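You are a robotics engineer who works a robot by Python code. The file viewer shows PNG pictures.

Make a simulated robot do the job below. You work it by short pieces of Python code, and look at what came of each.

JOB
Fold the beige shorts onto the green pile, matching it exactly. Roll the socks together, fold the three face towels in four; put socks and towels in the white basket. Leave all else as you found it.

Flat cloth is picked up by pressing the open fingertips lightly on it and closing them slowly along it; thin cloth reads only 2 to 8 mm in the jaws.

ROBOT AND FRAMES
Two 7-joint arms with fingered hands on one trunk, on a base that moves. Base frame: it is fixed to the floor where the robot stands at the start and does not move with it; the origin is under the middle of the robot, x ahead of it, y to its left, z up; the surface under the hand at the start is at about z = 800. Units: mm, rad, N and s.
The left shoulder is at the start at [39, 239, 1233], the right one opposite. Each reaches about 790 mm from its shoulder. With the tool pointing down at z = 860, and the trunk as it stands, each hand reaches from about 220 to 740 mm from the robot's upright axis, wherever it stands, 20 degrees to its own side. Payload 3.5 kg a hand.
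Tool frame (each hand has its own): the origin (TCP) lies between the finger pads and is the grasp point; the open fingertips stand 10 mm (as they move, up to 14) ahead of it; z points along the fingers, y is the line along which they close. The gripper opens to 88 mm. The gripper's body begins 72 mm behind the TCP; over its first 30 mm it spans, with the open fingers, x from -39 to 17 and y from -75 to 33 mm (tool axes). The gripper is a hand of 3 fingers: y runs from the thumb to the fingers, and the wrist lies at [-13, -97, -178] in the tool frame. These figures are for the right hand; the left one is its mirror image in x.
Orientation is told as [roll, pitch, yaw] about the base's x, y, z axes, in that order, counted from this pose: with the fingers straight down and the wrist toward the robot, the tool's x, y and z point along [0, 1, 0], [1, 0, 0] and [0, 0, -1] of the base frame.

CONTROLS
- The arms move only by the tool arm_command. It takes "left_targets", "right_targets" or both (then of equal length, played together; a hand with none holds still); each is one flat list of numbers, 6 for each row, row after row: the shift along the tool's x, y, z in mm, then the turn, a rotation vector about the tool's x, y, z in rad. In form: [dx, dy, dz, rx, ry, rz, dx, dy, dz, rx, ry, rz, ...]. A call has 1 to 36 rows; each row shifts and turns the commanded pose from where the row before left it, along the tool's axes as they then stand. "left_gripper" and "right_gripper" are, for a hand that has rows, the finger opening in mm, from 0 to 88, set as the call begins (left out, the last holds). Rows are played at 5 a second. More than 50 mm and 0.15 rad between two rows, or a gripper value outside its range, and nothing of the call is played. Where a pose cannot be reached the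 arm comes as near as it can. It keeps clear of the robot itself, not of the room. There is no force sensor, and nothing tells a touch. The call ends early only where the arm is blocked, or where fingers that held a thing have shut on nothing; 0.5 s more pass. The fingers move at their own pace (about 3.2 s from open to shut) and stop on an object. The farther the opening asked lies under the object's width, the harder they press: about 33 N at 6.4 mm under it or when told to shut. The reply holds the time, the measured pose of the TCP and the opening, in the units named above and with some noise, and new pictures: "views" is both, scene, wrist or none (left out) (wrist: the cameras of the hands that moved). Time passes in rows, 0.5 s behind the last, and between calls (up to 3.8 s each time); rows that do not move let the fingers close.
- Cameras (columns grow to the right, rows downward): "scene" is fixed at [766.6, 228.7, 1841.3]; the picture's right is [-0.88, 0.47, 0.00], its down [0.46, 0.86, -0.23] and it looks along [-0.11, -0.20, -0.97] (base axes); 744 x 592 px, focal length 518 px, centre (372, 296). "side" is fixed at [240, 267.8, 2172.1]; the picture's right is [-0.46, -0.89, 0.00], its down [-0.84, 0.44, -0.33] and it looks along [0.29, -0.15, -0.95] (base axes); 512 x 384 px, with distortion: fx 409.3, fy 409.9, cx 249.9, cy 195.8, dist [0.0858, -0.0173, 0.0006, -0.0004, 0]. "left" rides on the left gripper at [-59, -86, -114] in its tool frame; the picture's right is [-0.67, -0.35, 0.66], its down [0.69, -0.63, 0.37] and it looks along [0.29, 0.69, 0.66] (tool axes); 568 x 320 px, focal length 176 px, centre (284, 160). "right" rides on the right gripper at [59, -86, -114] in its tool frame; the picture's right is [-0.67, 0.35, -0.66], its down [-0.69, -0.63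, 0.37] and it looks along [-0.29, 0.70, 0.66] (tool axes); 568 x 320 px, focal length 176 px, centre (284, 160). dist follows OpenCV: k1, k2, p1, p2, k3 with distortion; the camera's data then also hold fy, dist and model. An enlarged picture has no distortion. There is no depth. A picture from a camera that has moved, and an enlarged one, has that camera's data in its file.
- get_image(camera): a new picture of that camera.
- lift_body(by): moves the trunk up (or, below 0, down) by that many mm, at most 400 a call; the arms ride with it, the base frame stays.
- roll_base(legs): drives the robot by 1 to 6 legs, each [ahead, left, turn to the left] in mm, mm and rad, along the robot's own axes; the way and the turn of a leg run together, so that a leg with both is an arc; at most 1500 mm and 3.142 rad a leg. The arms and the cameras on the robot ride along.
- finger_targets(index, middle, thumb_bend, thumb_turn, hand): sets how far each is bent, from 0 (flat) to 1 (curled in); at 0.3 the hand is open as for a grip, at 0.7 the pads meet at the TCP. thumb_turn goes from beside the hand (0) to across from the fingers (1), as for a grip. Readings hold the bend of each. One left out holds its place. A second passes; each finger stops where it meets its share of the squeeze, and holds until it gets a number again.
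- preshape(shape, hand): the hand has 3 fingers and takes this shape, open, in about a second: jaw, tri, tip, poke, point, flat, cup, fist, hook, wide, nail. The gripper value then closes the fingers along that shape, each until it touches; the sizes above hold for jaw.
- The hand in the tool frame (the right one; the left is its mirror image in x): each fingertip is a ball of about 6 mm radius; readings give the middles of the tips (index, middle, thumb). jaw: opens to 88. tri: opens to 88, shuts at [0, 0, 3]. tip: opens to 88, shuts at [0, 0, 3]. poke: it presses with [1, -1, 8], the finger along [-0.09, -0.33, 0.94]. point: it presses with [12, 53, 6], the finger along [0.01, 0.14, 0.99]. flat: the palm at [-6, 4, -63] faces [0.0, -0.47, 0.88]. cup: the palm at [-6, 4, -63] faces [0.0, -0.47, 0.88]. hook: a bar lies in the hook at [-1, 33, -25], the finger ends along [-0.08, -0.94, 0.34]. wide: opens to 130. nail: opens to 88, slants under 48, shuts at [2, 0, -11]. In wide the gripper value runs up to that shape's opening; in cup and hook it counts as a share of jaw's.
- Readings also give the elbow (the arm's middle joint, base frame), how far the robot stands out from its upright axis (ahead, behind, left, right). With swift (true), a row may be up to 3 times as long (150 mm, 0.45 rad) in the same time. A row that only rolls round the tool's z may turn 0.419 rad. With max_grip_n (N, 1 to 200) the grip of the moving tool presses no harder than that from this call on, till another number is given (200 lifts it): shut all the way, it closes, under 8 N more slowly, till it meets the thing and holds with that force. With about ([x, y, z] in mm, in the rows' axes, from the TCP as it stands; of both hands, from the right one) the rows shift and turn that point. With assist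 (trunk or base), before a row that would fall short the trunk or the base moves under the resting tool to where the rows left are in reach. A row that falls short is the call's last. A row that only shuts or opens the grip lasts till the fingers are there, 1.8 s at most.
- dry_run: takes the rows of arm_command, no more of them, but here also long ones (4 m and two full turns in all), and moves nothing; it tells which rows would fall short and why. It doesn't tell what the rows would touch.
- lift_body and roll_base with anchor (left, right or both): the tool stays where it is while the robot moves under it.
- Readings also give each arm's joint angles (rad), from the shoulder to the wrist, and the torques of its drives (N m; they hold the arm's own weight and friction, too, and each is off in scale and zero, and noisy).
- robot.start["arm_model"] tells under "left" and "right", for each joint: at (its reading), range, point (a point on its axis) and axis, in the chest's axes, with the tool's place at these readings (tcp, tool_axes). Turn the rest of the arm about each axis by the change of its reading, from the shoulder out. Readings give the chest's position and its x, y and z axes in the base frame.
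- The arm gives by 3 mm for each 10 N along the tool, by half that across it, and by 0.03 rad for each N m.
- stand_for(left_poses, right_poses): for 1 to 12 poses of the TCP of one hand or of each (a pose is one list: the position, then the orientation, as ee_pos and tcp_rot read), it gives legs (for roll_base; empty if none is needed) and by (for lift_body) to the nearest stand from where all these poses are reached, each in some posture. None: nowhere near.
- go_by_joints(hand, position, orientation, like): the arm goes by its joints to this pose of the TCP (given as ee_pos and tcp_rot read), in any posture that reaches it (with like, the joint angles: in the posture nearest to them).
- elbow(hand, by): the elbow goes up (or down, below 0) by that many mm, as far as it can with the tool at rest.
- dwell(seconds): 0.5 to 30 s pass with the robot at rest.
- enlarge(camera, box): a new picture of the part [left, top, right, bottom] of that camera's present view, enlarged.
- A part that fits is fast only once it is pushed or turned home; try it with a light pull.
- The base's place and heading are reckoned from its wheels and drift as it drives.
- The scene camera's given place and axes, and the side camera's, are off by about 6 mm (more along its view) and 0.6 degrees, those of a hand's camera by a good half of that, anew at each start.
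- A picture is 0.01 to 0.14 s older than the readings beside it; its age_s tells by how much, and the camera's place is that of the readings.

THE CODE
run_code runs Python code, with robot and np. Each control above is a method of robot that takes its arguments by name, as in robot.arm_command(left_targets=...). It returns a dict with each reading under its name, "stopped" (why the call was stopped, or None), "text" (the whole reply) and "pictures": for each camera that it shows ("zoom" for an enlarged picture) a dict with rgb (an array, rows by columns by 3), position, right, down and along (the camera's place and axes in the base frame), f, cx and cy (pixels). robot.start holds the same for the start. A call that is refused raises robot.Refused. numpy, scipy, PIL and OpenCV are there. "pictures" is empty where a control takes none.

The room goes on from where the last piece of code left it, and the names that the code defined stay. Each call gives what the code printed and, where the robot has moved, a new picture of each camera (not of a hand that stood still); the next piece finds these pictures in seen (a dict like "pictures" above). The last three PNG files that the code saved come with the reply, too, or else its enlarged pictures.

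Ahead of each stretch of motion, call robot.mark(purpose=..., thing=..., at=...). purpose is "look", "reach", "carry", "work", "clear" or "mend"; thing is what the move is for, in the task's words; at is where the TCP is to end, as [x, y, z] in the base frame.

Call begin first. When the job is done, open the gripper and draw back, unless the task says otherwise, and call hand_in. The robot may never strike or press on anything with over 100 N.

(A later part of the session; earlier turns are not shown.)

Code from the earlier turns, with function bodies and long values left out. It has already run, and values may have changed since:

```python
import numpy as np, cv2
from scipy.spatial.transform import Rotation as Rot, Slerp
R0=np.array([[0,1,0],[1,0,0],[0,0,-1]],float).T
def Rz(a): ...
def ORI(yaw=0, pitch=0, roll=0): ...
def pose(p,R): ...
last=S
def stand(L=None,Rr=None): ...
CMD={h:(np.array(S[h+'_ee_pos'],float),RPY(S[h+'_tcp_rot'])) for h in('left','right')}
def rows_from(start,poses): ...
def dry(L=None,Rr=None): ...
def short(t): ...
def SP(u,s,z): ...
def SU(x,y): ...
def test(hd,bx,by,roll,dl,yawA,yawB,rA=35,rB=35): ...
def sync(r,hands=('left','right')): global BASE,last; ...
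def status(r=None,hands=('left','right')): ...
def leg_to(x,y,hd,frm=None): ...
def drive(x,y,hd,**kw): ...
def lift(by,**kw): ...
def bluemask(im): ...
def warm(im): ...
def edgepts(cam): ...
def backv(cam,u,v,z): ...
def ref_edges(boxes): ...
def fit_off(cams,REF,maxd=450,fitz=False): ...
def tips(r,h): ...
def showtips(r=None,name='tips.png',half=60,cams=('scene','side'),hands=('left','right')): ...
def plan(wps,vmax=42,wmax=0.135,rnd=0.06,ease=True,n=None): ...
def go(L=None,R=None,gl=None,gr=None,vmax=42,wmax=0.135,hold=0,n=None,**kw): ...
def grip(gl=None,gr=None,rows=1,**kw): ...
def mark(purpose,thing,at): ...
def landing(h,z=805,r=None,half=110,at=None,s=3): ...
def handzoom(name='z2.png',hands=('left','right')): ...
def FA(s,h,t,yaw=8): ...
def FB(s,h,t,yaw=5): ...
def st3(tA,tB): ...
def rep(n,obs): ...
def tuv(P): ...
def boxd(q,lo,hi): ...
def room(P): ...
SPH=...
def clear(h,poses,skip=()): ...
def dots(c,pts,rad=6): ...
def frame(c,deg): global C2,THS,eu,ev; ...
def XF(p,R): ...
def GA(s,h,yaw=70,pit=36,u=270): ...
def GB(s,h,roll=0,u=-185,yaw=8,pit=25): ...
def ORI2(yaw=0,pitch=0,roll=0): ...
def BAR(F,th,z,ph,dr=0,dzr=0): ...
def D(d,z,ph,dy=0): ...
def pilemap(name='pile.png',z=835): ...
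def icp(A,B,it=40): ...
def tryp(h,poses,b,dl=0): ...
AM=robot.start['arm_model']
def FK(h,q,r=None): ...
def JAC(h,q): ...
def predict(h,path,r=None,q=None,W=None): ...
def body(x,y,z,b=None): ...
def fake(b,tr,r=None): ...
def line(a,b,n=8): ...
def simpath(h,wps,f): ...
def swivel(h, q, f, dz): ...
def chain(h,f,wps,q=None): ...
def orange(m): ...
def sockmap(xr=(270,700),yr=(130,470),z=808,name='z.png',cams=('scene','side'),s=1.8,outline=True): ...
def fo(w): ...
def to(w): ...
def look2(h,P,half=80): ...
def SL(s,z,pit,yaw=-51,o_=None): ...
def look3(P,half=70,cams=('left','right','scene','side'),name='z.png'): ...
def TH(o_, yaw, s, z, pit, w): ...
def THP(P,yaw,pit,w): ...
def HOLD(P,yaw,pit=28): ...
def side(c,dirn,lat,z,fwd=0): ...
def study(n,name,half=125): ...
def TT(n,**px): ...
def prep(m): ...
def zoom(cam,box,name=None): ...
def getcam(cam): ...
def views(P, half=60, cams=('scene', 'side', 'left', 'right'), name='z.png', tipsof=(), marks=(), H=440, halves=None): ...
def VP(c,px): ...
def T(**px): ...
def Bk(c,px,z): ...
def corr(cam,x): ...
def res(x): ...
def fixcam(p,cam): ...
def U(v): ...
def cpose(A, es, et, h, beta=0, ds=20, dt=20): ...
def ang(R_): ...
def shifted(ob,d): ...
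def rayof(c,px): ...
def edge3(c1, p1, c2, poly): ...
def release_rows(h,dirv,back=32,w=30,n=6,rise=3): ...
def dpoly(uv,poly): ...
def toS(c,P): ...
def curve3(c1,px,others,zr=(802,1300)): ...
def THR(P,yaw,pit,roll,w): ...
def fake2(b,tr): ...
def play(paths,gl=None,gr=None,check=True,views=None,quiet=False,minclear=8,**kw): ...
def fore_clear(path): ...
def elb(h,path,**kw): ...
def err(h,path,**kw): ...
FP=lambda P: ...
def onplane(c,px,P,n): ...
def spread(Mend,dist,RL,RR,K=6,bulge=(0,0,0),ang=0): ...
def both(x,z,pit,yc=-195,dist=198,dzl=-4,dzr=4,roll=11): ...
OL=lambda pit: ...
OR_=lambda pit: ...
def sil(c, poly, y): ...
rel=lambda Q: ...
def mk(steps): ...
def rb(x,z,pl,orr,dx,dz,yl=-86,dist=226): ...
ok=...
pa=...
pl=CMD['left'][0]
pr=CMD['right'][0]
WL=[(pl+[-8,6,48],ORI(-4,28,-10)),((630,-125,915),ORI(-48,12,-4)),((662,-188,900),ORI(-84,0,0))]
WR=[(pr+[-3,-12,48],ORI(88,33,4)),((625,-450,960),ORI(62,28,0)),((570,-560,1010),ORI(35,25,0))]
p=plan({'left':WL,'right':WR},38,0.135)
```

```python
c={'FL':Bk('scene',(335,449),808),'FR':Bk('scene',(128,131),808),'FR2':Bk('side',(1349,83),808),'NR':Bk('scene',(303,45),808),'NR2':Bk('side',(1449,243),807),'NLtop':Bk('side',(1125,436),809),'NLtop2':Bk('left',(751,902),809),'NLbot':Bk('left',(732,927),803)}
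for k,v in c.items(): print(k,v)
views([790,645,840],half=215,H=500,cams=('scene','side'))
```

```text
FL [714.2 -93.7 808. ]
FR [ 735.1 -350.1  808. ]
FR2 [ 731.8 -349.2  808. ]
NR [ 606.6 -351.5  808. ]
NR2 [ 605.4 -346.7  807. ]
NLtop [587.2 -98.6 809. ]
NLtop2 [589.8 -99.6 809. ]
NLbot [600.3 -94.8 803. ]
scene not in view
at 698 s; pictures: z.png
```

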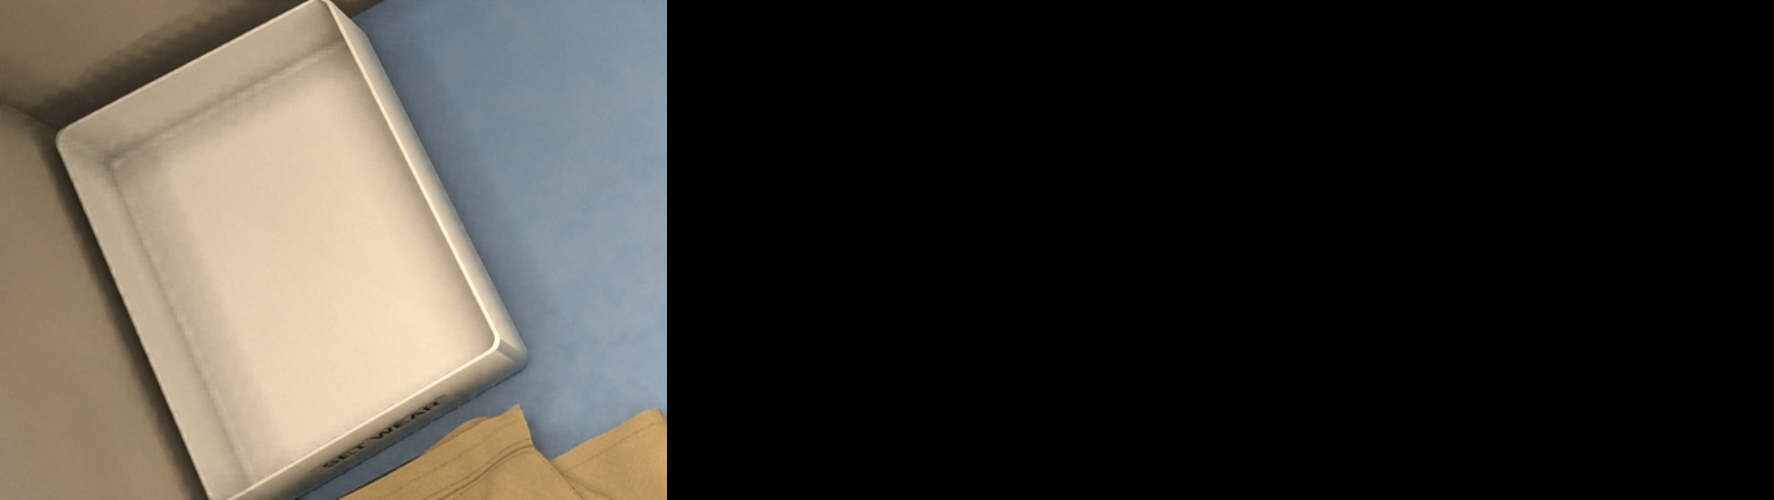

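```python
for z in (870,900):
    print(z,'rim NR',Bk('side',(501,346),z),'FR',Bk('side',(326,-2),z),'FL',Bk('side',(53,133),z),'NL',Bk('side',(215,505),z))
print('base NR',Bk('side',(528,366),800),'floor FL',Bk('side',(112,160),804),'floor FR',Bk('side',(345,43),804),'floor left',Bk('side',(245,480),804))
views([640,535,850],half=70,H=500,cams=('scene','side'))
```

```text
870 rim NR [625.  514.8 870. ] FR [981.9 537.1 870. ] FL [971.8 786.4 870. ] NL [612.3 762.5 870. ]
900 rim NR [616.3 509.  900. ] FR [965.  530.8 900. ] FL [955.1 774.3 900. ] NL [603.9 750.9 900. ]
base NR [618.6 514.4 800. ] floor FL [959.6 773.7 804. ] floor FR [968.9 550.9 804. ] floor left [638.6 759.2 804. ]
at 698 s; pictures: z.png
```

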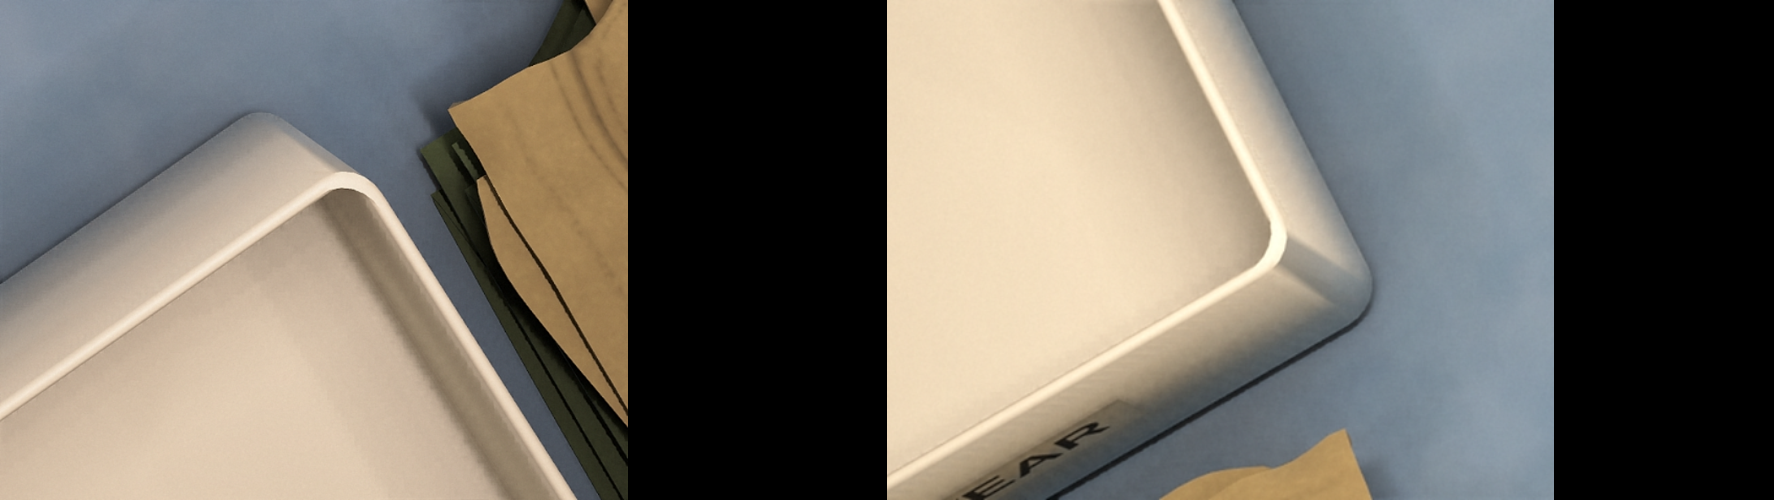

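```python
print('rim',T(scene=(350,179),side=(1279,250)),'base',T(scene=(263,112),side=(1371,295)),Bk('scene',(263,112),801),Bk('side',(1371,295),801))
print('rim right',[Bk('scene',p,z).tolist() for z in (890,) for p in [(0,409),(300,195)]],[Bk('side',p,890).tolist() for p in [(1166,0),(1270,205)]])
print('rim near',[Bk('scene',p,890).tolist() for p in [(390,210),(568,498)]],[Bk('side',p,890).tolist() for p in [(1250,278),(890,477)]])
print(last['chest axes'],last['trunk travel left (down, up)'],[k for k in last if 'stands' in k or 'out' in k])
print(SPH)
```

```text
rim (array([625.8, 515.3, 876.4]), [0.4, 0.4]) base (array([626.1, 512.9, 792. ]), [0.8, 0.8]) [627.2 509.6 801. ] [623.8 512.1 801. ]
rim right [[740.6, 515.0, 890.0], [641.8, 507.7, 890.0]] [[699.7, 515.0, 890.0], [634.3, 510.7, 890.0]]
rim near [[622.4, 522.4, 890.0], [618.6, 605.0, 890.0]] [[618.5, 522.7, 890.0], [613.5, 626.2, 890.0]]
[[0.9768, 0.0164, -0.2134], [-0.0164, 0.9999, 0.0015], [0.2133, 0.0021, 0.977]] [-171.0, 283.0] ["left joints allow a turn about the tool's z of", "right joints allow a turn about the tool's z of", 'stands out']
{'cam': ((59, -86, -114), 22), 'wrist': ((-13, -97, -178), 55), 'ring': ((-11, -58, -128), 45), 'palm': ((-11, -20, -85), 30), 'knuckle': ((-10, 25, -60), 15)}
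at 698 s; pictures: none, as the robot has not moved
```

```python
BO=np.array([623.,511.,0]); BM=Rz(3.5)   # basket's outer near-right corner
def bask(P):
    q=BM.T@(np.array(P,float)-BO); Lx,Ly=355,250
    return min(boxd(q,(0,0,800),(6,Ly,878)),boxd(q,(Lx-6,0,800),(Lx,Ly,878)),boxd(q,(0,0,800),(Lx,6,878)),boxd(q,(0,Ly-6,800),(Lx,Ly,878)))
def BP(u,v,z): return BO+BM@np.array([u,v,0.])+[0,0,z]
_room0=room
def room(P):
    d=_room0(P); d['basket']=bask(P); return d
SPH['thumb']=((0,-45,-45),14); SPH['thumbbase']=((-8,-55,-80),20)
def shifted(x,y,hd=None,r=None):
    r=r or last; b=np.array(r['robot x, y, heading']); dh=0 if hd is None else hd-np.degrees(b[2]); M=Rz(dh)
    f={k:r[k] for k in ('left_joint angles','right_joint angles')}
    f['chest axes']=(M@np.array(r['chest axes']).T).T.tolist()
    f['chest position']=(M@(np.array(r['chest position'])-[b[0],b[1],0])+[x,y,0]).tolist(); return f
for by in (200,240,280):
    f=shifted(100,by); print('base y',by)
    A=[(BP(-40,-60,1020),ORI(-40,0,0)),(BP(50,110,1000),ORI(3.5,-5,0)),(BP(70,112,925),ORI(3.5,-12,0)),(BP(125,112,880),ORI(3.5,-15,0)),(BP(178,112,830),ORI(3.5,-18,0)),(BP(195,112,832),ORI(3.5,-18,0))]
    chain('left',f,A)
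    Bf=[(BP(-40,-60,1020),ORI(-40,0,0)),(BP(200,112,1000),ORI(3.5,35,0)),(BP(315,112,935),ORI(3.5,42,0)),(BP(270,112,885),ORI(3.5,35,0)),(BP(215,112,836),ORI(3.5,28,0)),(BP(185,112,838),ORI(3.5,26,0))]
    chain('left',f,Bf)
    Wp=[((560,60,930),ORI(-100,0,0)),((577,18,811),ORI(-116,-6,0))]; chain('left',f,Wp)
    Yp=[((450,30,930),ORI(-85,0,0)),((438,0,811),ORI(-85,-6,0))]; chain('left',f,Yp)
```

```text
base y 200
   left err 194.4 ('elbow end', [476.0, 516.0, 1024.0], 'q', [1.51, 0.63, -1.9, 0.07, 2.79, -1.37, 0.07], 'min clear', [('wallL', (-22, 11, 'elbow')), ('basket', (-9, 46, 'w'))]) (63, 35, 'wrist', 'wallL')
   left err 329.4 ('elbow end', [422.0, 515.0, 912.0], 'q', [1.15, 0.46, -2.36, 0.03, -0.19, 1.79, 1.99], 'min clear', [('table', (-72, 44, 'w')), ('basket', (-50, 41, 'fore2'))]) (23, 43, 'wrist', 'basket')
   left err 0.1 ('elbow end', [465.0, 315.0, 1060.0], 'q', [1.76, -0.01, -1.5, 0.74, 2.48, -1.25, -0.78], 'min clear', [('white', (113, 15, 'w')), ('sock', (125, 15, 'fore2'))]) (46, 15, 'thumb', 'table')
   left err 0.4 ('elbow end', [437.0, 284.0, 1198.0], 'q', [2.29, 0.02, -2.02, 1.59, 1.77, -0.26, 0.61], 'min clear', [('yellow', (108, 15, 'w')), ('white', (134, 15, 'w'))]) (46, 15, 'thumb', 'table')
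base y 240
   left err 161.9 ('elbow end', [479.0, 573.0, 1068.0], 'q', [1.51, 0.5, -1.86, 0.03, 2.76, -1.44, 0.11], 'min clear', [('wallL', (-47, 12, 'elbow')), ('basket', (8, 46, 'w'))]) (63, 35, 'wrist', 'wallL')
   left err 0.4 ('elbow end', [389.0, 710.0, 1084.0], 'q', [1.39, 1.23, -1.56, 1.37, 0.33, -0.48, 1.81], 'min clear', [('wallL', (-47, 10, 'elbow')), ('basket', (23, 43, 'w'))]) (23, 43, 'wrist', 'basket')
   left err 2.4 ('elbow end', [398.0, 264.0, 1048.0], 'q', [1.8, -0.36, -1.39, 0.12, 2.56, -1.45, -0.94], 'min clear', [('white', (113, 15, 'w')), ('sock', (125, 15, 'fore2'))]) (46, 15, 'thumb', 'table')
   left err 0.4 ('elbow end', [434.0, 307.0, 1171.0], 'q', [2.22, -0.07, -1.94, 1.41, 1.95, -0.4, 0.46], 'min clear', [('yellow', (108, 15, 'w')), ('white', (134, 15, 'w'))]) (46, 15, 'thumb', 'table')
base y 280
   left err 19.7 ('elbow end', [488.0, 557.0, 1044.0], 'q', [1.6, 0.53, -1.82, 0.08, 2.57, -1.3, 0.21], 'min clear', [('wallL', (-67, 13, 'elbow')), ('basket', (113, 47, 'fore1'))]) (63, 35, 'wrist', 'wallL')
   left err 0.4 ('elbow end', [405.0, 736.0, 1095.0], 'q', [1.48, 1.19, -1.68, 1.44, 0.32, -0.6, 1.96], 'min clear', [('wallL', (-70, 12, 'elbow')), ('basket', (23, 43, 'w'))]) (23, 43, 'wrist', 'basket')
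   left err 91.6 ('elbow end', [414.0, 319.0, 1051.0], 'q', [1.77, -0.4, -1.3, 0.03, 2.77, -1.9, -1.14], 'min clear', [('sock', (110, 14, 'w')), ('white', (111, 15, 'w'))]) (46, 15, 'thumb', 'table')
   left err 0.4 ('elbow end', [424.0, 326.0, 1142.0], 'q', [2.16, -0.18, -1.87, 1.19, 2.08, -0.53, 0.34], 'min clear', [('yellow', (108, 15, 'w')), ('wallL', (122, 0, 'elbow'))]) (46, 15, 'thumb', 'table')
at 698 s; pictures: none, as the robot has not moved
```

```python
o=predict('left',[CMD['left']]); pts=o[0][1]
print(np.array(pts).round()); print([round(np.linalg.norm(pts[i+1]-pts[i])) for i in range(len(pts)-1)])
print(last['stands out'])
f=shifted(100,240)
q=np.array(last['left_joint angles']); 
for j4 in (0.04,0.3,0.5,0.8):
    q[3]=j4; p,R,pt,J=JAC('left',q); print(j4,np.linalg.norm(pt[5]-pt[1]).round())
def rpyof(R_): return Rot.from_matrix(R_@R0.T).as_euler('xyz').tolist()
poses=[list(map(float,BP(195,112,832)))+rpyof(ORI(3.5,-18,0)),list(map(float,BP(70,112,925)))+rpyof(ORI(3.5,-12,0))]
print(robot.stand_for(left_poses=poses)['text'][:400])
```

```text
[[ 172.   10. 1084.]
 [ 195.   70. 1103.]
 [ 280.   96. 1115.]
 [ 489.  130. 1135.]
 [ 562.   70. 1120.]
 [ 664.  -90. 1078.]
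 [ 668. -123. 1034.]]
[67, 90, 213, 96, 194, 55]
[620.0, 250.0, 360.0, 590.0]
0.04 588.0
0.3 589.0
0.5 583.0
0.8 563.0
legs: [[75.0, 525.0, 0.0], [0.0, 0.0, -0.262]]
by: 0.0
at 698 s; pictures: scene, side
```

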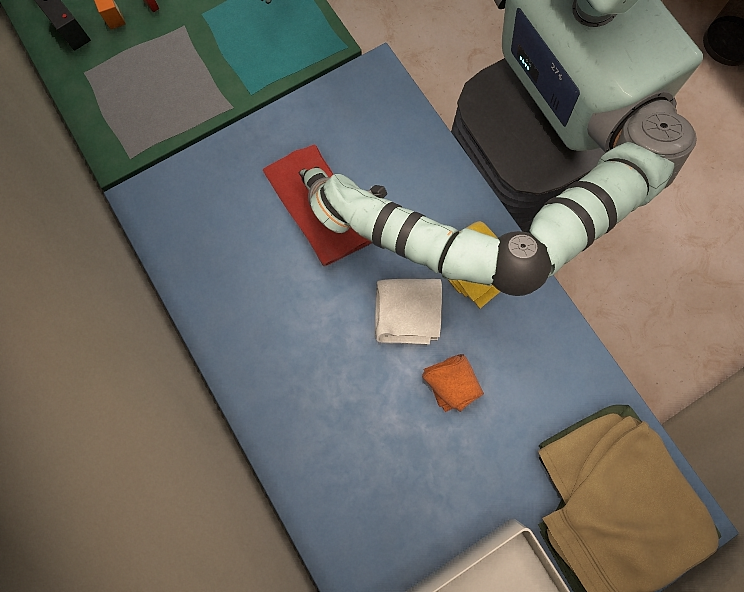

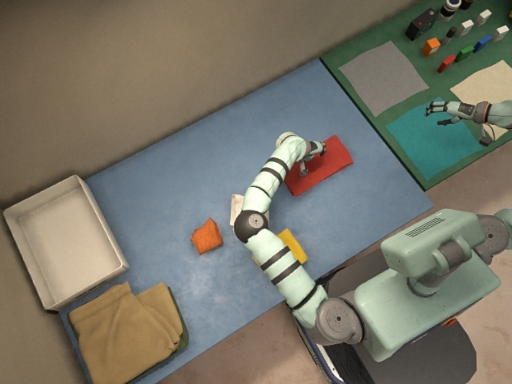

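```python
Rg=ORI(-86.4,0,0)
mark('reach','red face towel',(661,-207.5,814))
r=go(L=[((661,-207.5,840),Rg),((661,-207.5,814),Rg)],vmax=[26,12],gl=64)
r=grip(gl=0,rows=3,max_grip_n=15)
views([660,-205,820],half=110,H=500)
```

```text
t 699.5 stopped None base [101.9, -169.1, 0.014] chest [137.8, -164.4, 1089.9]
left [659.9, -207.5, 815.7] err [-1.1  0.   1.7] rpy [ -0.2   0.1 -86.4] w 65.3 elbow [494.0, 106.0, 1081.0] tips [[-5.2, 37.8, 4.1], [8.7, 38.2, 3.2], [-0.7, -38.9, 3.3]]
t 703.3 stopped None base [101.9, -169.1, 0.014] chest [137.7, -164.6, 1089.8]
left [659.9, -207.7, 815.9] err [-1.1 -0.2  1.9] rpy [ -0.2   0.1 -86.3] w 0.0 elbow [494.0, 106.0, 1081.0] tips [[-5.3, 1.8, 2.7], [9.3, 3.3, 4.0], [0.9, -13.9, 2.4]]
at 703 s; pictures: scene, left, side, z.png
```

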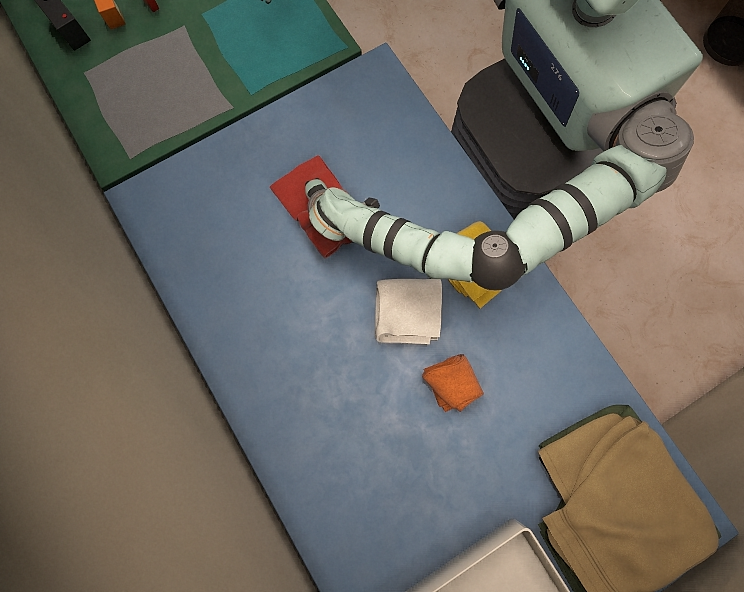

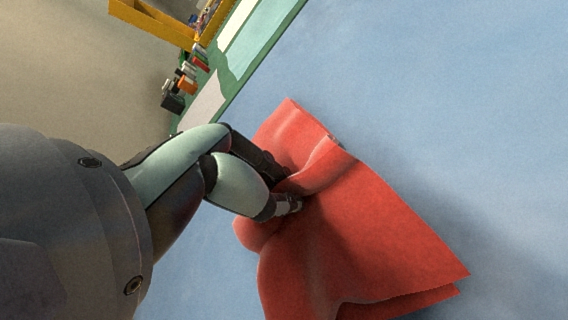

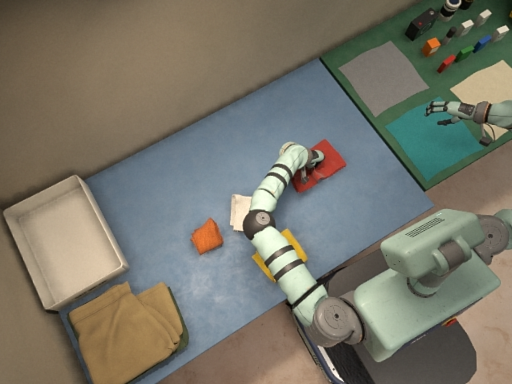

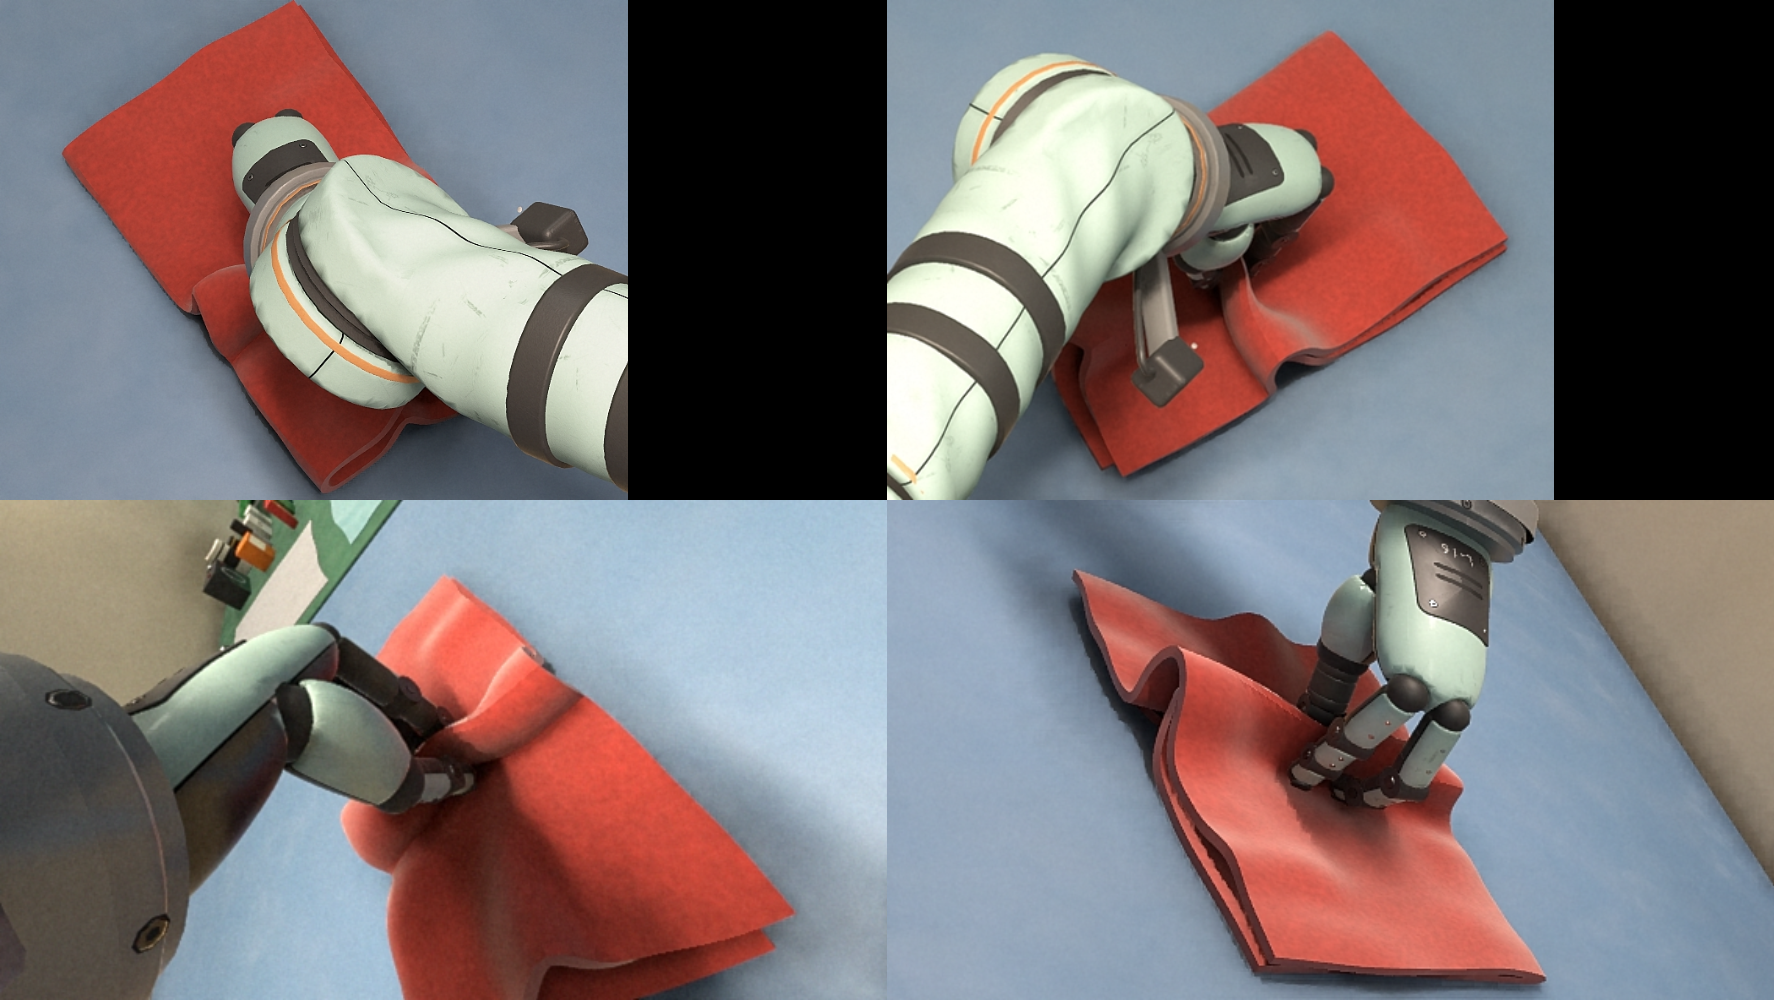

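```python
def swivel(h,q,f,dz):
    q=np.array(q,float); C=np.array(f['chest axes']).T; rg=np.array(AM[h]['range'])
    p0,R0_,pts,J=JAC(h,q); z0=(C@pts[3])[2]; P,Q,_=FK(h,q,f)
    for it in range(200):
        p,R,pts,J=JAC(h,q); z=(C@pts[3])[2]
        if (z-z0)*np.sign(dz)>=abs(dz): break
        n=np.linalg.svd(J)[2][-1]; zz=(C@JAC(h,q+0.02*n)[2][3])[2]
        if (zz-z)*dz<0: n=-n
        q2=predict(h,[(P,Q)],r=f,q=q+0.03*n)[0][0]; z2=(C@JAC(h,q2)[2][3])[2]
        if (z2-z)*np.sign(dz)<0.05 or (q2<=rg[:,0]+1e-3).any() or (q2>=rg[:,1]-1e-3).any(): break
        q=q2
    return q
WC=[((661,-207,950),ORI(-86.4,0,0)),((665,-120,1030),ORI(-60,0,0)),((672,190,1060),ORI(0,-2,0))]
p=plan({'left':WC},[22,36,40]); print(len(p['left']),err('left',p['left']),elb('left',p['left']),dry(L=p['left'])[:60])
qc=predict('left',p['left'])[-1][0]
for dz in (0,60,120):
    q=swivel('left',qc,last,dz) if dz else qc
    for by in (240,):
        f=shifted(100,by); print('dz',dz,'base',by,q.round(2),(np.array(f['chest axes']).T@JAC('left',q)[2][3]+f['chest position']).round())
        A=[(BP(45,105,985),ORI(3.5,-8,0)),(BP(62,105,925),ORI(3.5,-12,0)),(BP(112,105,880),ORI(3.5,-14,0)),(BP(160,105,833),ORI(3.5,-15,0)),(BP(172,105,834),ORI(3.5,-15,0))]
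        chain('left',f,A,q)
```

```text
20 0.3 ('elbow end', [313.0, 304.0, 1255.0], 'q', [2.45, 1.52, -2.14, 1.69, 2.04, -1.1, 0.86], 'min clear', [('table', (141, 0, 'w')), ('white', (144, 0, 'w'))]) every row is in reach
left fingertips at the last pose, as n
dz 0 base 240 [ 2.45  1.52 -2.14  1.69  2.04 -1.1   0.86] [ 311.  713. 1255.]
   left err 0.3 ('elbow end', [464.0, 613.0, 1106.0], 'q', [1.7, 0.88, -1.94, 0.67, 2.41, -1.01, 0.35], 'min clear', [('wallL', (-34, 4, 'elbow')), ('basket', (130, 31, 'w'))]) (69, 31, 'knuckle', 'table')
dz 60 base 240 [ 2.71  1.39 -2.55  1.67  2.16 -0.89  0.74] [ 307.  687. 1294.]
   left err 0.3 ('elbow end', [472.0, 593.0, 1125.0], 'q', [1.82, 0.8, -2.39, 0.66, 2.86, -0.89, 0.18], 'min clear', [('wallL', (-9, 6, 'elbow')), ('basket', (130, 31, 'w'))]) (69, 31, 'knuckle', 'table')
dz 120 base 240 [ 2.71  1.39 -2.55  1.67  2.16 -0.89  0.74] [ 307.  687. 1294.]
   left err 0.3 ('elbow end', [472.0, 593.0, 1125.0], 'q', [1.82, 0.8, -2.39, 0.66, 2.86, -0.89, 0.18], 'min clear', [('wallL', (-9, 6, 'elbow')), ('basket', (130, 31, 'w'))]) (69, 31, 'knuckle', 'table')
at 703 s; pictures: scene, side
```

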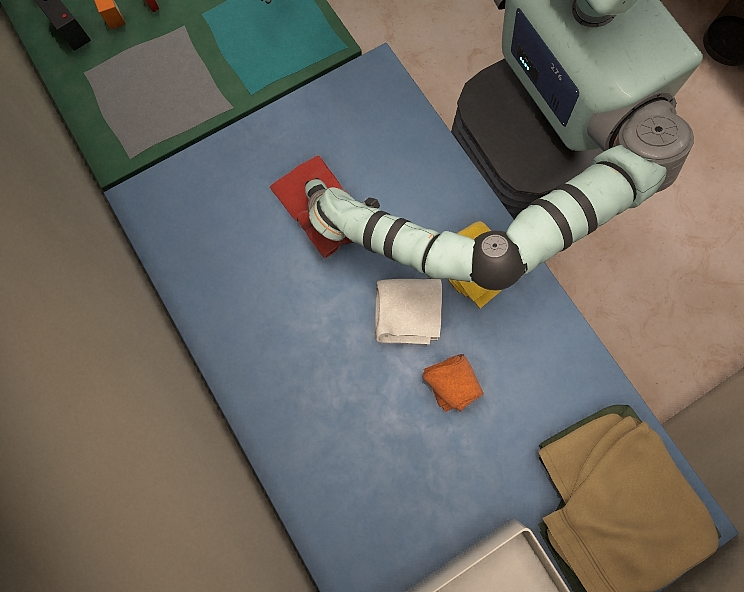

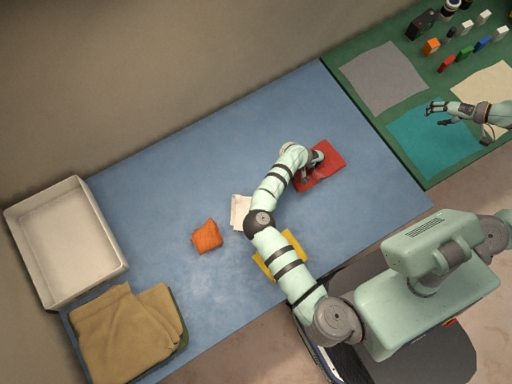

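```python
def report(h,f,wps,q):
    g=dict(f); g[h+'_joint angles']=list(q); pa_=simpath(h,wps,g); o=predict(h,pa_,r=g)
    e=max(np.linalg.norm(FK(h,qq,g)[0]-pp[0]) for (qq,_),pp in zip(o,pa_)); Q=np.array([x for x,_ in o])
    E=np.array([pt[3] for _,pt in o])
    print('   err',round(e,1),elb(h,pa_,r=g)[5],'elbow y max',E[:,1].max().round(),'z min',E[:,2].min().round(),'j4 min',Q[:,3].min().round(2),'j5',Q[:,4].min().round(2),Q[:,4].max().round(2),'j6',Q[:,5].min().round(2),'j7',Q[:,6].max().round(2))
    return o[-1][0]
A=[(BP(48,95,985),ORI(3.5,-8,0)),(BP(62,95,925),ORI(3.5,-12,0)),(BP(110,95,880),ORI(3.5,-13,0)),(BP(156,95,833),ORI(3.5,-14,0)),(BP(168,95,834),ORI(3.5,-14,0))]
for by in (190,215,240,270):
    WC=[((661,-207,950),ORI(-86.4,0,0)),((665,-120,1030),ORI(-60,0,0)),((685,585-(by+169),1055),ORI(0,-6,0))]
    p=plan({'left':WC},[22,36,40]); qc=predict('left',p['left'])[-1][0]; f=shifted(102,by)
    for dz in (60,-150,-220):
        q=swivel('left',qc,last,dz); print('base',by,'dz',dz,(np.array(f['chest axes']).T@JAC('left',q)[2][3]+f['chest position']).round(),q.round(2))
        report('left',f,A,q)
```

```text
base 190 dz 60 [ 326.  632. 1289.] [ 2.62  1.35 -2.55  1.49  2.37 -0.95  0.52]
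   err 0.3 [('wallL', (29, 7, 'elbow')), ('basket', (126, 31, 'w'))] elbow y max 653.0 z min 1115.0 j4 min 0.6 j5 2.17 2.86 j6 -0.94 j7 0.62
base 190 dz -150 [ 371.  676. 1097.] [ 1.26  1.28 -0.43  1.48  1.91 -1.97  1.01]
   err 0.3 [('wallL', (-14, 7, 'elbow')), ('basket', (97, 31, 'fore1'))] elbow y max 696.0 z min 1014.0 j4 min 0.6 j5 1.41 1.9 j6 -1.95 j7 1.01
base 190 dz -220 [ 418.  623. 1028.] [ 1.18  0.91  0.07  1.48  1.82 -2.54  1.18]
   err 0.3 [('pile', (40, 16, 'elbow')), ('wallL', (54, 7, 'elbow'))] elbow y max 631.0 z min 948.0 j4 min 0.59 j5 1.01 1.81 j6 -2.53 j7 1.18
base 215 dz 60 [ 329.  648. 1295.] [ 2.64  1.32 -2.55  1.54  2.34 -0.93  0.6 ]
   err 0.3 [('wallL', (11, 7, 'elbow')), ('basket', (126, 31, 'w'))] elbow y max 671.0 z min 1131.0 j4 min 0.72 j5 2.13 2.85 j6 -0.92 j7 0.72
base 215 dz -150 [ 376.  697. 1104.] [ 1.31  1.28 -0.5   1.53  1.91 -1.95  1.08]
   err 0.3 [('wallL', (-36, 7, 'elbow')), ('basket', (97, 33, 'fore1'))] elbow y max 719.0 z min 1015.0 j4 min 0.71 j5 1.44 1.9 j6 -1.93 j7 1.08
base 215 dz -220 [ 416.  652. 1034.] [ 1.19  0.94 -0.03  1.53  1.85 -2.47  1.24]
   err 0.3 [('wallL', (21, 7, 'elbow')), ('pile', (44, 18, 'elbow'))] elbow y max 664.0 z min 952.0 j4 min 0.71 j5 1.07 1.84 j6 -2.46 j7 1.24
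base 240 dz 60 [ 334.  661. 1304.] [ 2.66  1.27 -2.56  1.58  2.33 -0.9   0.66]
   err 0.3 [('wallL', (-2, 7, 'elbow')), ('basket', (126, 31, 'w'))] elbow y max 685.0 z min 1144.0 j4 min 0.8 j5 2.1 2.86 j6 -0.89 j7 0.8
base 240 dz -150 [ 381.  718. 1111.] [ 1.36  1.27 -0.58  1.57  1.92 -1.93  1.15]
   err 0.3 [('wallL', (-57, 7, 'elbow')), ('basket', (97, 31, 'fore1'))] elbow y max 740.0 z min 1016.0 j4 min 0.8 j5 1.47 1.91 j6 -1.91 j7 1.16
base 240 dz -220 [ 418.  677. 1041.] [ 1.21  0.96 -0.12  1.56  1.87 -2.43  1.3 ]
   err 0.2 [('wallL', (-7, 7, 'elbow')), ('pile', (48, 21, 'elbow'))] elbow y max 692.0 z min 956.0 j4 min 0.79 j5 1.12 1.86 j6 -2.42 j7 1.3
base 270 dz 60 [ 340.  677. 1313.] [ 2.67  1.21 -2.56  1.61  2.31 -0.88  0.74]
   err 0.3 [('wallL', (-18, 7, 'elbow')), ('basket', (126, 31, 'w'))] elbow y max 701.0 z min 1155.0 j4 min 0.87 j5 2.06 2.84 j6 -0.87 j7 0.91
base 270 dz -150 [ 389.  740. 1121.] [ 1.44  1.26 -0.68  1.61  1.92 -1.91  1.23]
   err 0.3 [('wallL', (-80, 7, 'elbow')), ('basket', (100, 34, 'fore1'))] elbow y max 764.0 z min 1021.0 j4 min 0.87 j5 1.5 1.91 j6 -1.89 j7 1.24
base 270 dz -220 [ 421.  705. 1051.] [ 1.26  0.98 -0.23  1.6   1.88 -2.37  1.37]
   err 0.2 [('wallL', (-39, 7, 'elbow')), ('pile', (54, 22, 'elbow'))] elbow y max 725.0 z min 962.0 j4 min 0.87 j5 1.17 1.87 j6 -2.36 j7 1.37
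at 703 s; pictures: none, as the robot has not moved
```

```python
for by in (150,170):
    WC=[((661,-207,950),ORI(-86.4,0,0)),((665,-120,1030),ORI(-60,0,0)),((680,585-(by+169),1055),ORI(2,-12,0))]
    p=plan({'left':WC},[22,36,40]); qc=predict('left',p['left'])[-1][0]; f=shifted(103,by)
    A=[(BP(48,92,985),ORI(3.5,-14,0)),(BP(62,92,925),ORI(3.5,-15,0)),(BP(110,92,880),ORI(3.5,-14,0)),(BP(155,92,833),ORI(3.5,-13,0)),(BP(166,92,834),ORI(3.5,-12,0))]
    for dz in (0,60):
        q=swivel('left',qc,last,dz) if dz else qc
        print('base',by,'dz',dz,(np.array(f['chest axes']).T@JAC('left',q)[2][3]+f['chest position']).round(),q.round(2))
        q1=report('left',f,A,q)
    Y=[(BP(140,80,960),ORI(0,-5,0)),((640,330,980),ORI(-35,0,0)),((455,40,900),ORI(-85,-10,0)),((438,5,812),ORI(-85,-14,0))]
    q2=report('left',f,Y,q1)
    Bf=[((440,10,960),ORI(-85,-5,0)),((640,330,1040),ORI(-35,10,0)),(BP(170,90,1040),ORI(3.5,30,0)),(BP(290,92,940),ORI(3.5,42,0)),(BP(250,92,890),ORI(3.5,35,0)),(BP(200,92,840),ORI(3.5,24,0)),(BP(175,92,842),ORI(3.5,20,0))]
    q3=report('left',f,Bf,q2); print(clear('left',simpath('left',Bf,dict(f,**{'left_joint angles':list(q2)}))[20:],skip=('table',)))
    Wp=[(BP(140,80,960),ORI(0,10,0)),((640,330,980),ORI(-45,0,0)),((585,50,900),ORI(-110,-8,0)),((588,38,812),ORI(-116,-14,0))]
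    report('left',f,Wp,q3)
```

```text
base 150 dz 0 [ 336.  617. 1244.] [ 2.31  1.46 -2.1   1.33  2.34 -1.31  0.59]
   err 0.3 [('wallL', (50, 7, 'elbow')), ('basket', (122, 31, 'w'))] elbow y max 632.0 z min 1091.0 j4 min 0.52 j5 2.24 2.53 j6 -1.29 j7 0.59
base 150 dz 60 [ 337.  590. 1282.] [ 2.56  1.34 -2.55  1.32  2.55 -1.12  0.41]
   err 0.2 [('wallL', (74, 7, 'elbow')), ('basket', (122, 31, 'w'))] elbow y max 608.0 z min 1101.0 j4 min 0.51 j5 2.43 2.86 j6 -1.1 j7 0.42
   err 0.3 [('wallL', (85, 0, 'w')), ('yellow', (118, 31, 'w'))] elbow y max 570.0 z min 1126.0 j4 min 0.65 j5 2.26 2.86 j6 -0.87 j7 0.24
   err 13.7 [('basket', (36, 47, 'w')), ('wallL', (69, 21, 'elbow'))] elbow y max 613.0 z min 1035.0 j4 min 0.64 j5 -1.42 2.81 j6 -0.29 j7 3.0
(19, 27, 'cam', 'basket')
   err 18.9 [('basket', (62, 0, 'w')), ('wallL', (85, 0, 'w'))] elbow y max 592.0 z min 1119.0 j4 min 1.06 j5 -1.07 -0.54 j6 -0.14 j7 3.0
base 170 dz 0 [ 338.  633. 1249.] [ 2.34  1.44 -2.11  1.38  2.32 -1.3   0.65]
   err 0.3 [('wallL', (34, 7, 'elbow')), ('basket', (122, 31, 'w'))] elbow y max 648.0 z min 1104.0 j4 min 0.65 j5 2.2 2.46 j6 -1.28 j7 0.65
base 170 dz 60 [ 338.  604. 1288.] [ 2.58  1.31 -2.56  1.37  2.53 -1.1   0.47]
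   err 0.3 [('wallL', (59, 7, 'elbow')), ('basket', (122, 31, 'w'))] elbow y max 623.0 z min 1120.0 j4 min 0.65 j5 2.4 2.86 j6 -1.08 j7 0.48
   err 0.3 [('wallL', (85, 0, 'w')), ('yellow', (118, 31, 'w'))] elbow y max 583.0 z min 1141.0 j4 min 0.75 j5 2.24 2.86 j6 -0.8 j7 0.3
   err 1.8 [('basket', (36, 47, 'w')), ('wallL', (56, 21, 'elbow'))] elbow y max 627.0 z min 1087.0 j4 min 0.73 j5 -0.94 2.83 j6 -0.3 j7 3.0
(19, 27, 'cam', 'basket')
   err 0.2 [('basket', (62, 0, 'w')), ('wallL', (74, 8, 'elbow'))] elbow y max 611.0 z min 1127.0 j4 min 0.96 j5 -0.44 2.86 j6 -1.04 j7 3.0
at 703 s; pictures: none, as the robot has not moved
```

```python
WC=[((661,-207,955),ORI(-86.4,0,0)),((665,-120,1030),ORI(-60,0,0)),((680,256,1055),ORI(2,-12,0))]
p=plan({'left':WC},[22,34,38]); print(len(p['left']),err('left',p['left']),elb('left',p['left']))
mark('carry','red face towel',BP(155,92,833))
r=play(p)
views([670,256,985],half=110,H=500)
```

```text
22 0.3 ('elbow end', [336.0, 296.0, 1246.0], 'q', [2.32, 1.45, -2.1, 1.35, 2.33, -1.31, 0.62], 'min clear', [('table', (141, 0, 'w')), ('white', (144, 0, 'w'))])
t 708.8 stopped None base [101.8, -169.1, 0.014] chest [137.8, -163.1, 1090.0]
left [681.2, 255.5, 1055.7] err [ 1.2 -0.5  0.7] rpy [ 0.  12.1  1.7] w 0.0 elbow [334.0, 297.0, 1248.0] tips [[-4.7, 0.2, 2.7], [9.7, 4.1, 4.9], [7.2, -12.7, 2.5]]
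right not in view
at 709 s; pictures: scene, left, side, z.png
```

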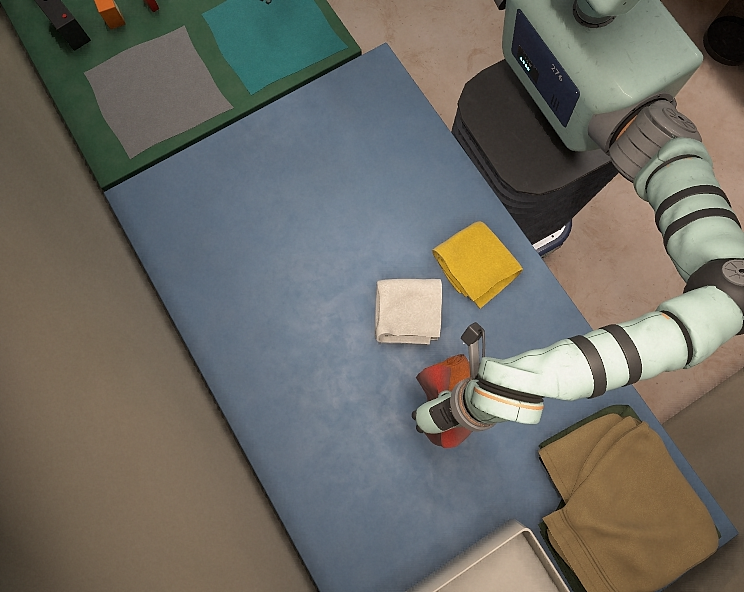

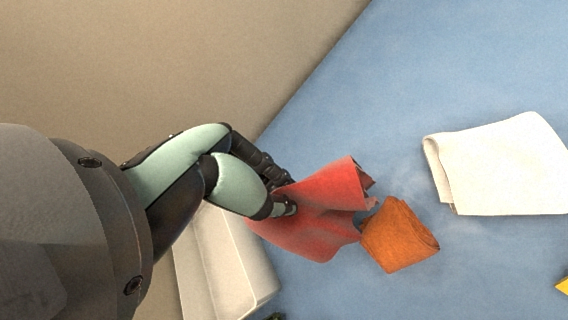

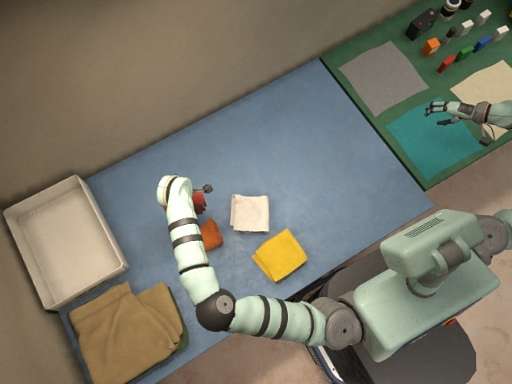

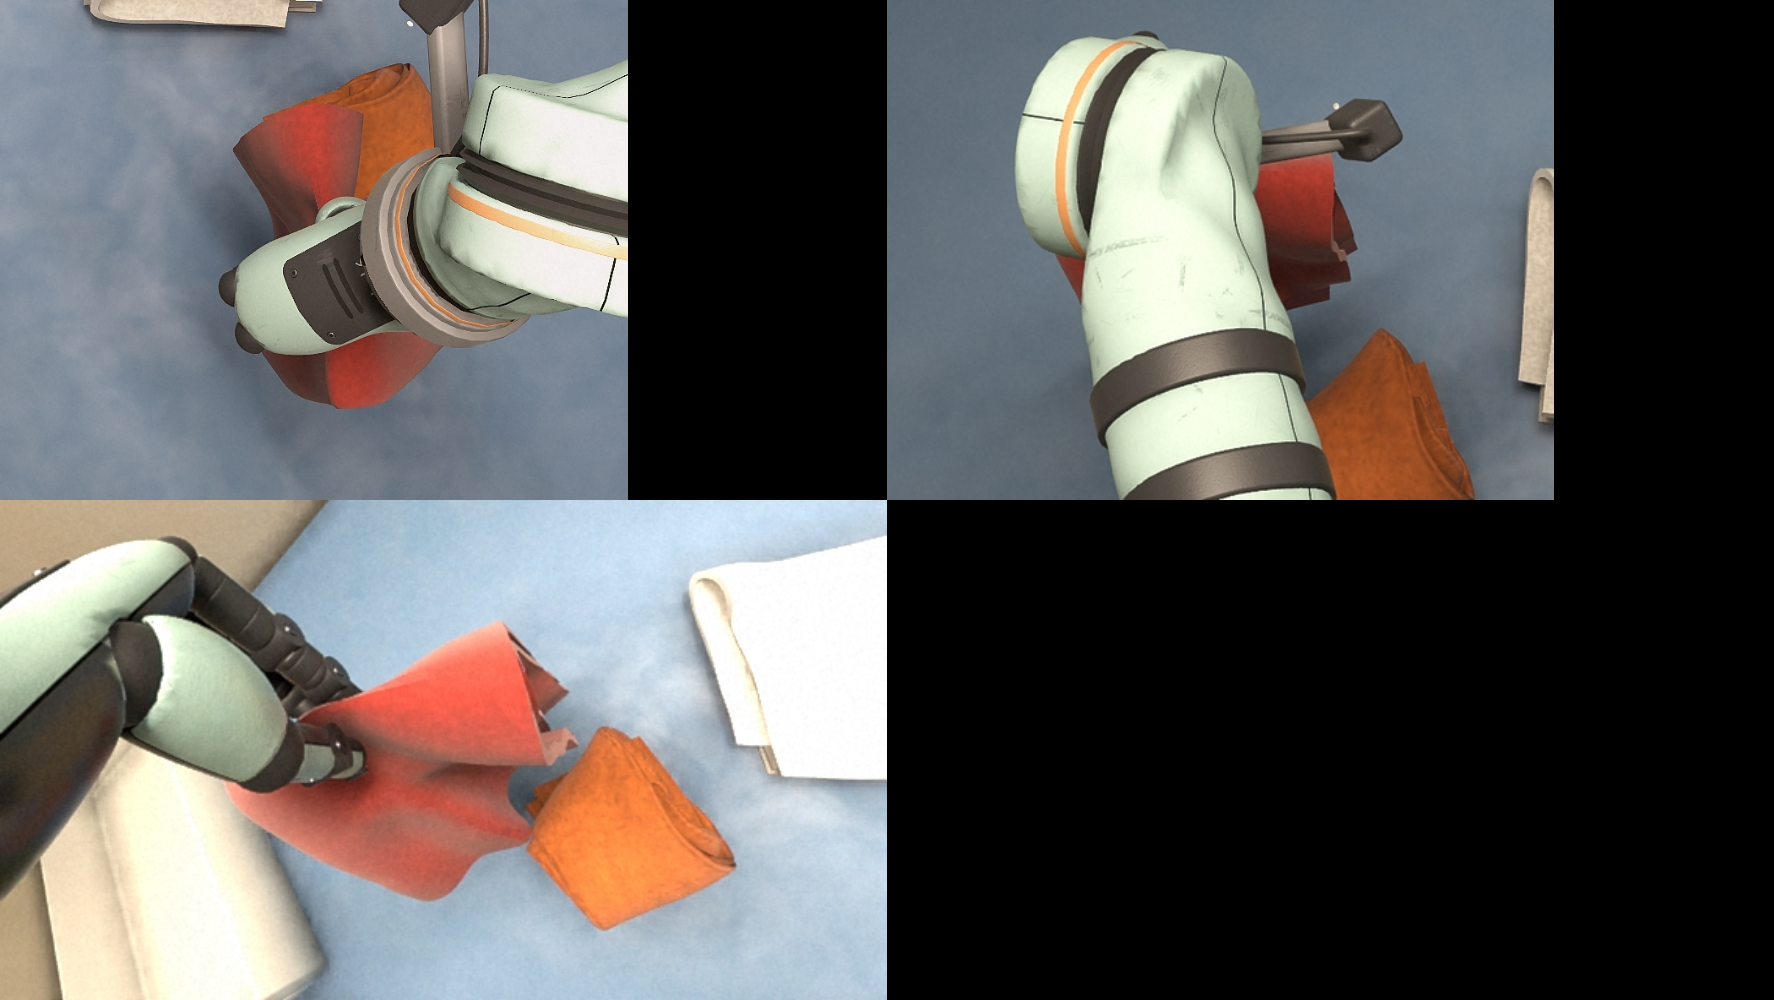

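```python
mark('carry','red face towel',BP(155,92,833))
r=drive(100,160,0.8)
print(r['text'][-300:])
views([675,590,950],half=130,H=500,tipsof=('left',))
```

```text
t 711.6 stopped None base [100.1, 163.0, 0.011] chest [136.0, 161.4, 1090.0]
left [680.0, 578.7, 1056.6] err [0. 0. 0.] rpy [ 0.1 12.1  1.6] w 0.0 elbow [333.0, 624.0, 1248.0] tips [[-4.7, 0.2, 2.7], [9.7, 4.1, 4.9], [7.2, -12.7, 2.5]]
right [565.5, -234.9, 1007.9] err [0. 0. 0.] rpy [  0.1 -25.   34.6] w 38.8 elbow [151.0, -359.0, 1168.0] tips [[5.4, 25.7, 3.0], [-8.9, 25.9, 2.8], [0.2, -26.1, 2.9]]
]
right_elbow: [151.0, -359.0, 1168.0]
trunk travel left (down, up): [-171.0, 284.0]
robot x, y, heading: [100.1, 163.0, 0.011]
stands out: [640.0, 250.0, 530.0, 590.0]
chest position: [136.0, 161.4, 1090.0]
chest axes: [[0.9767, 0.0149, -0.2142], [-0.0147, 0.9999, 0.0026], [0.2142, 0.0006, 0.9768]]
right not in view
at 712 s; pictures: scene, right, left, side, z.png
```

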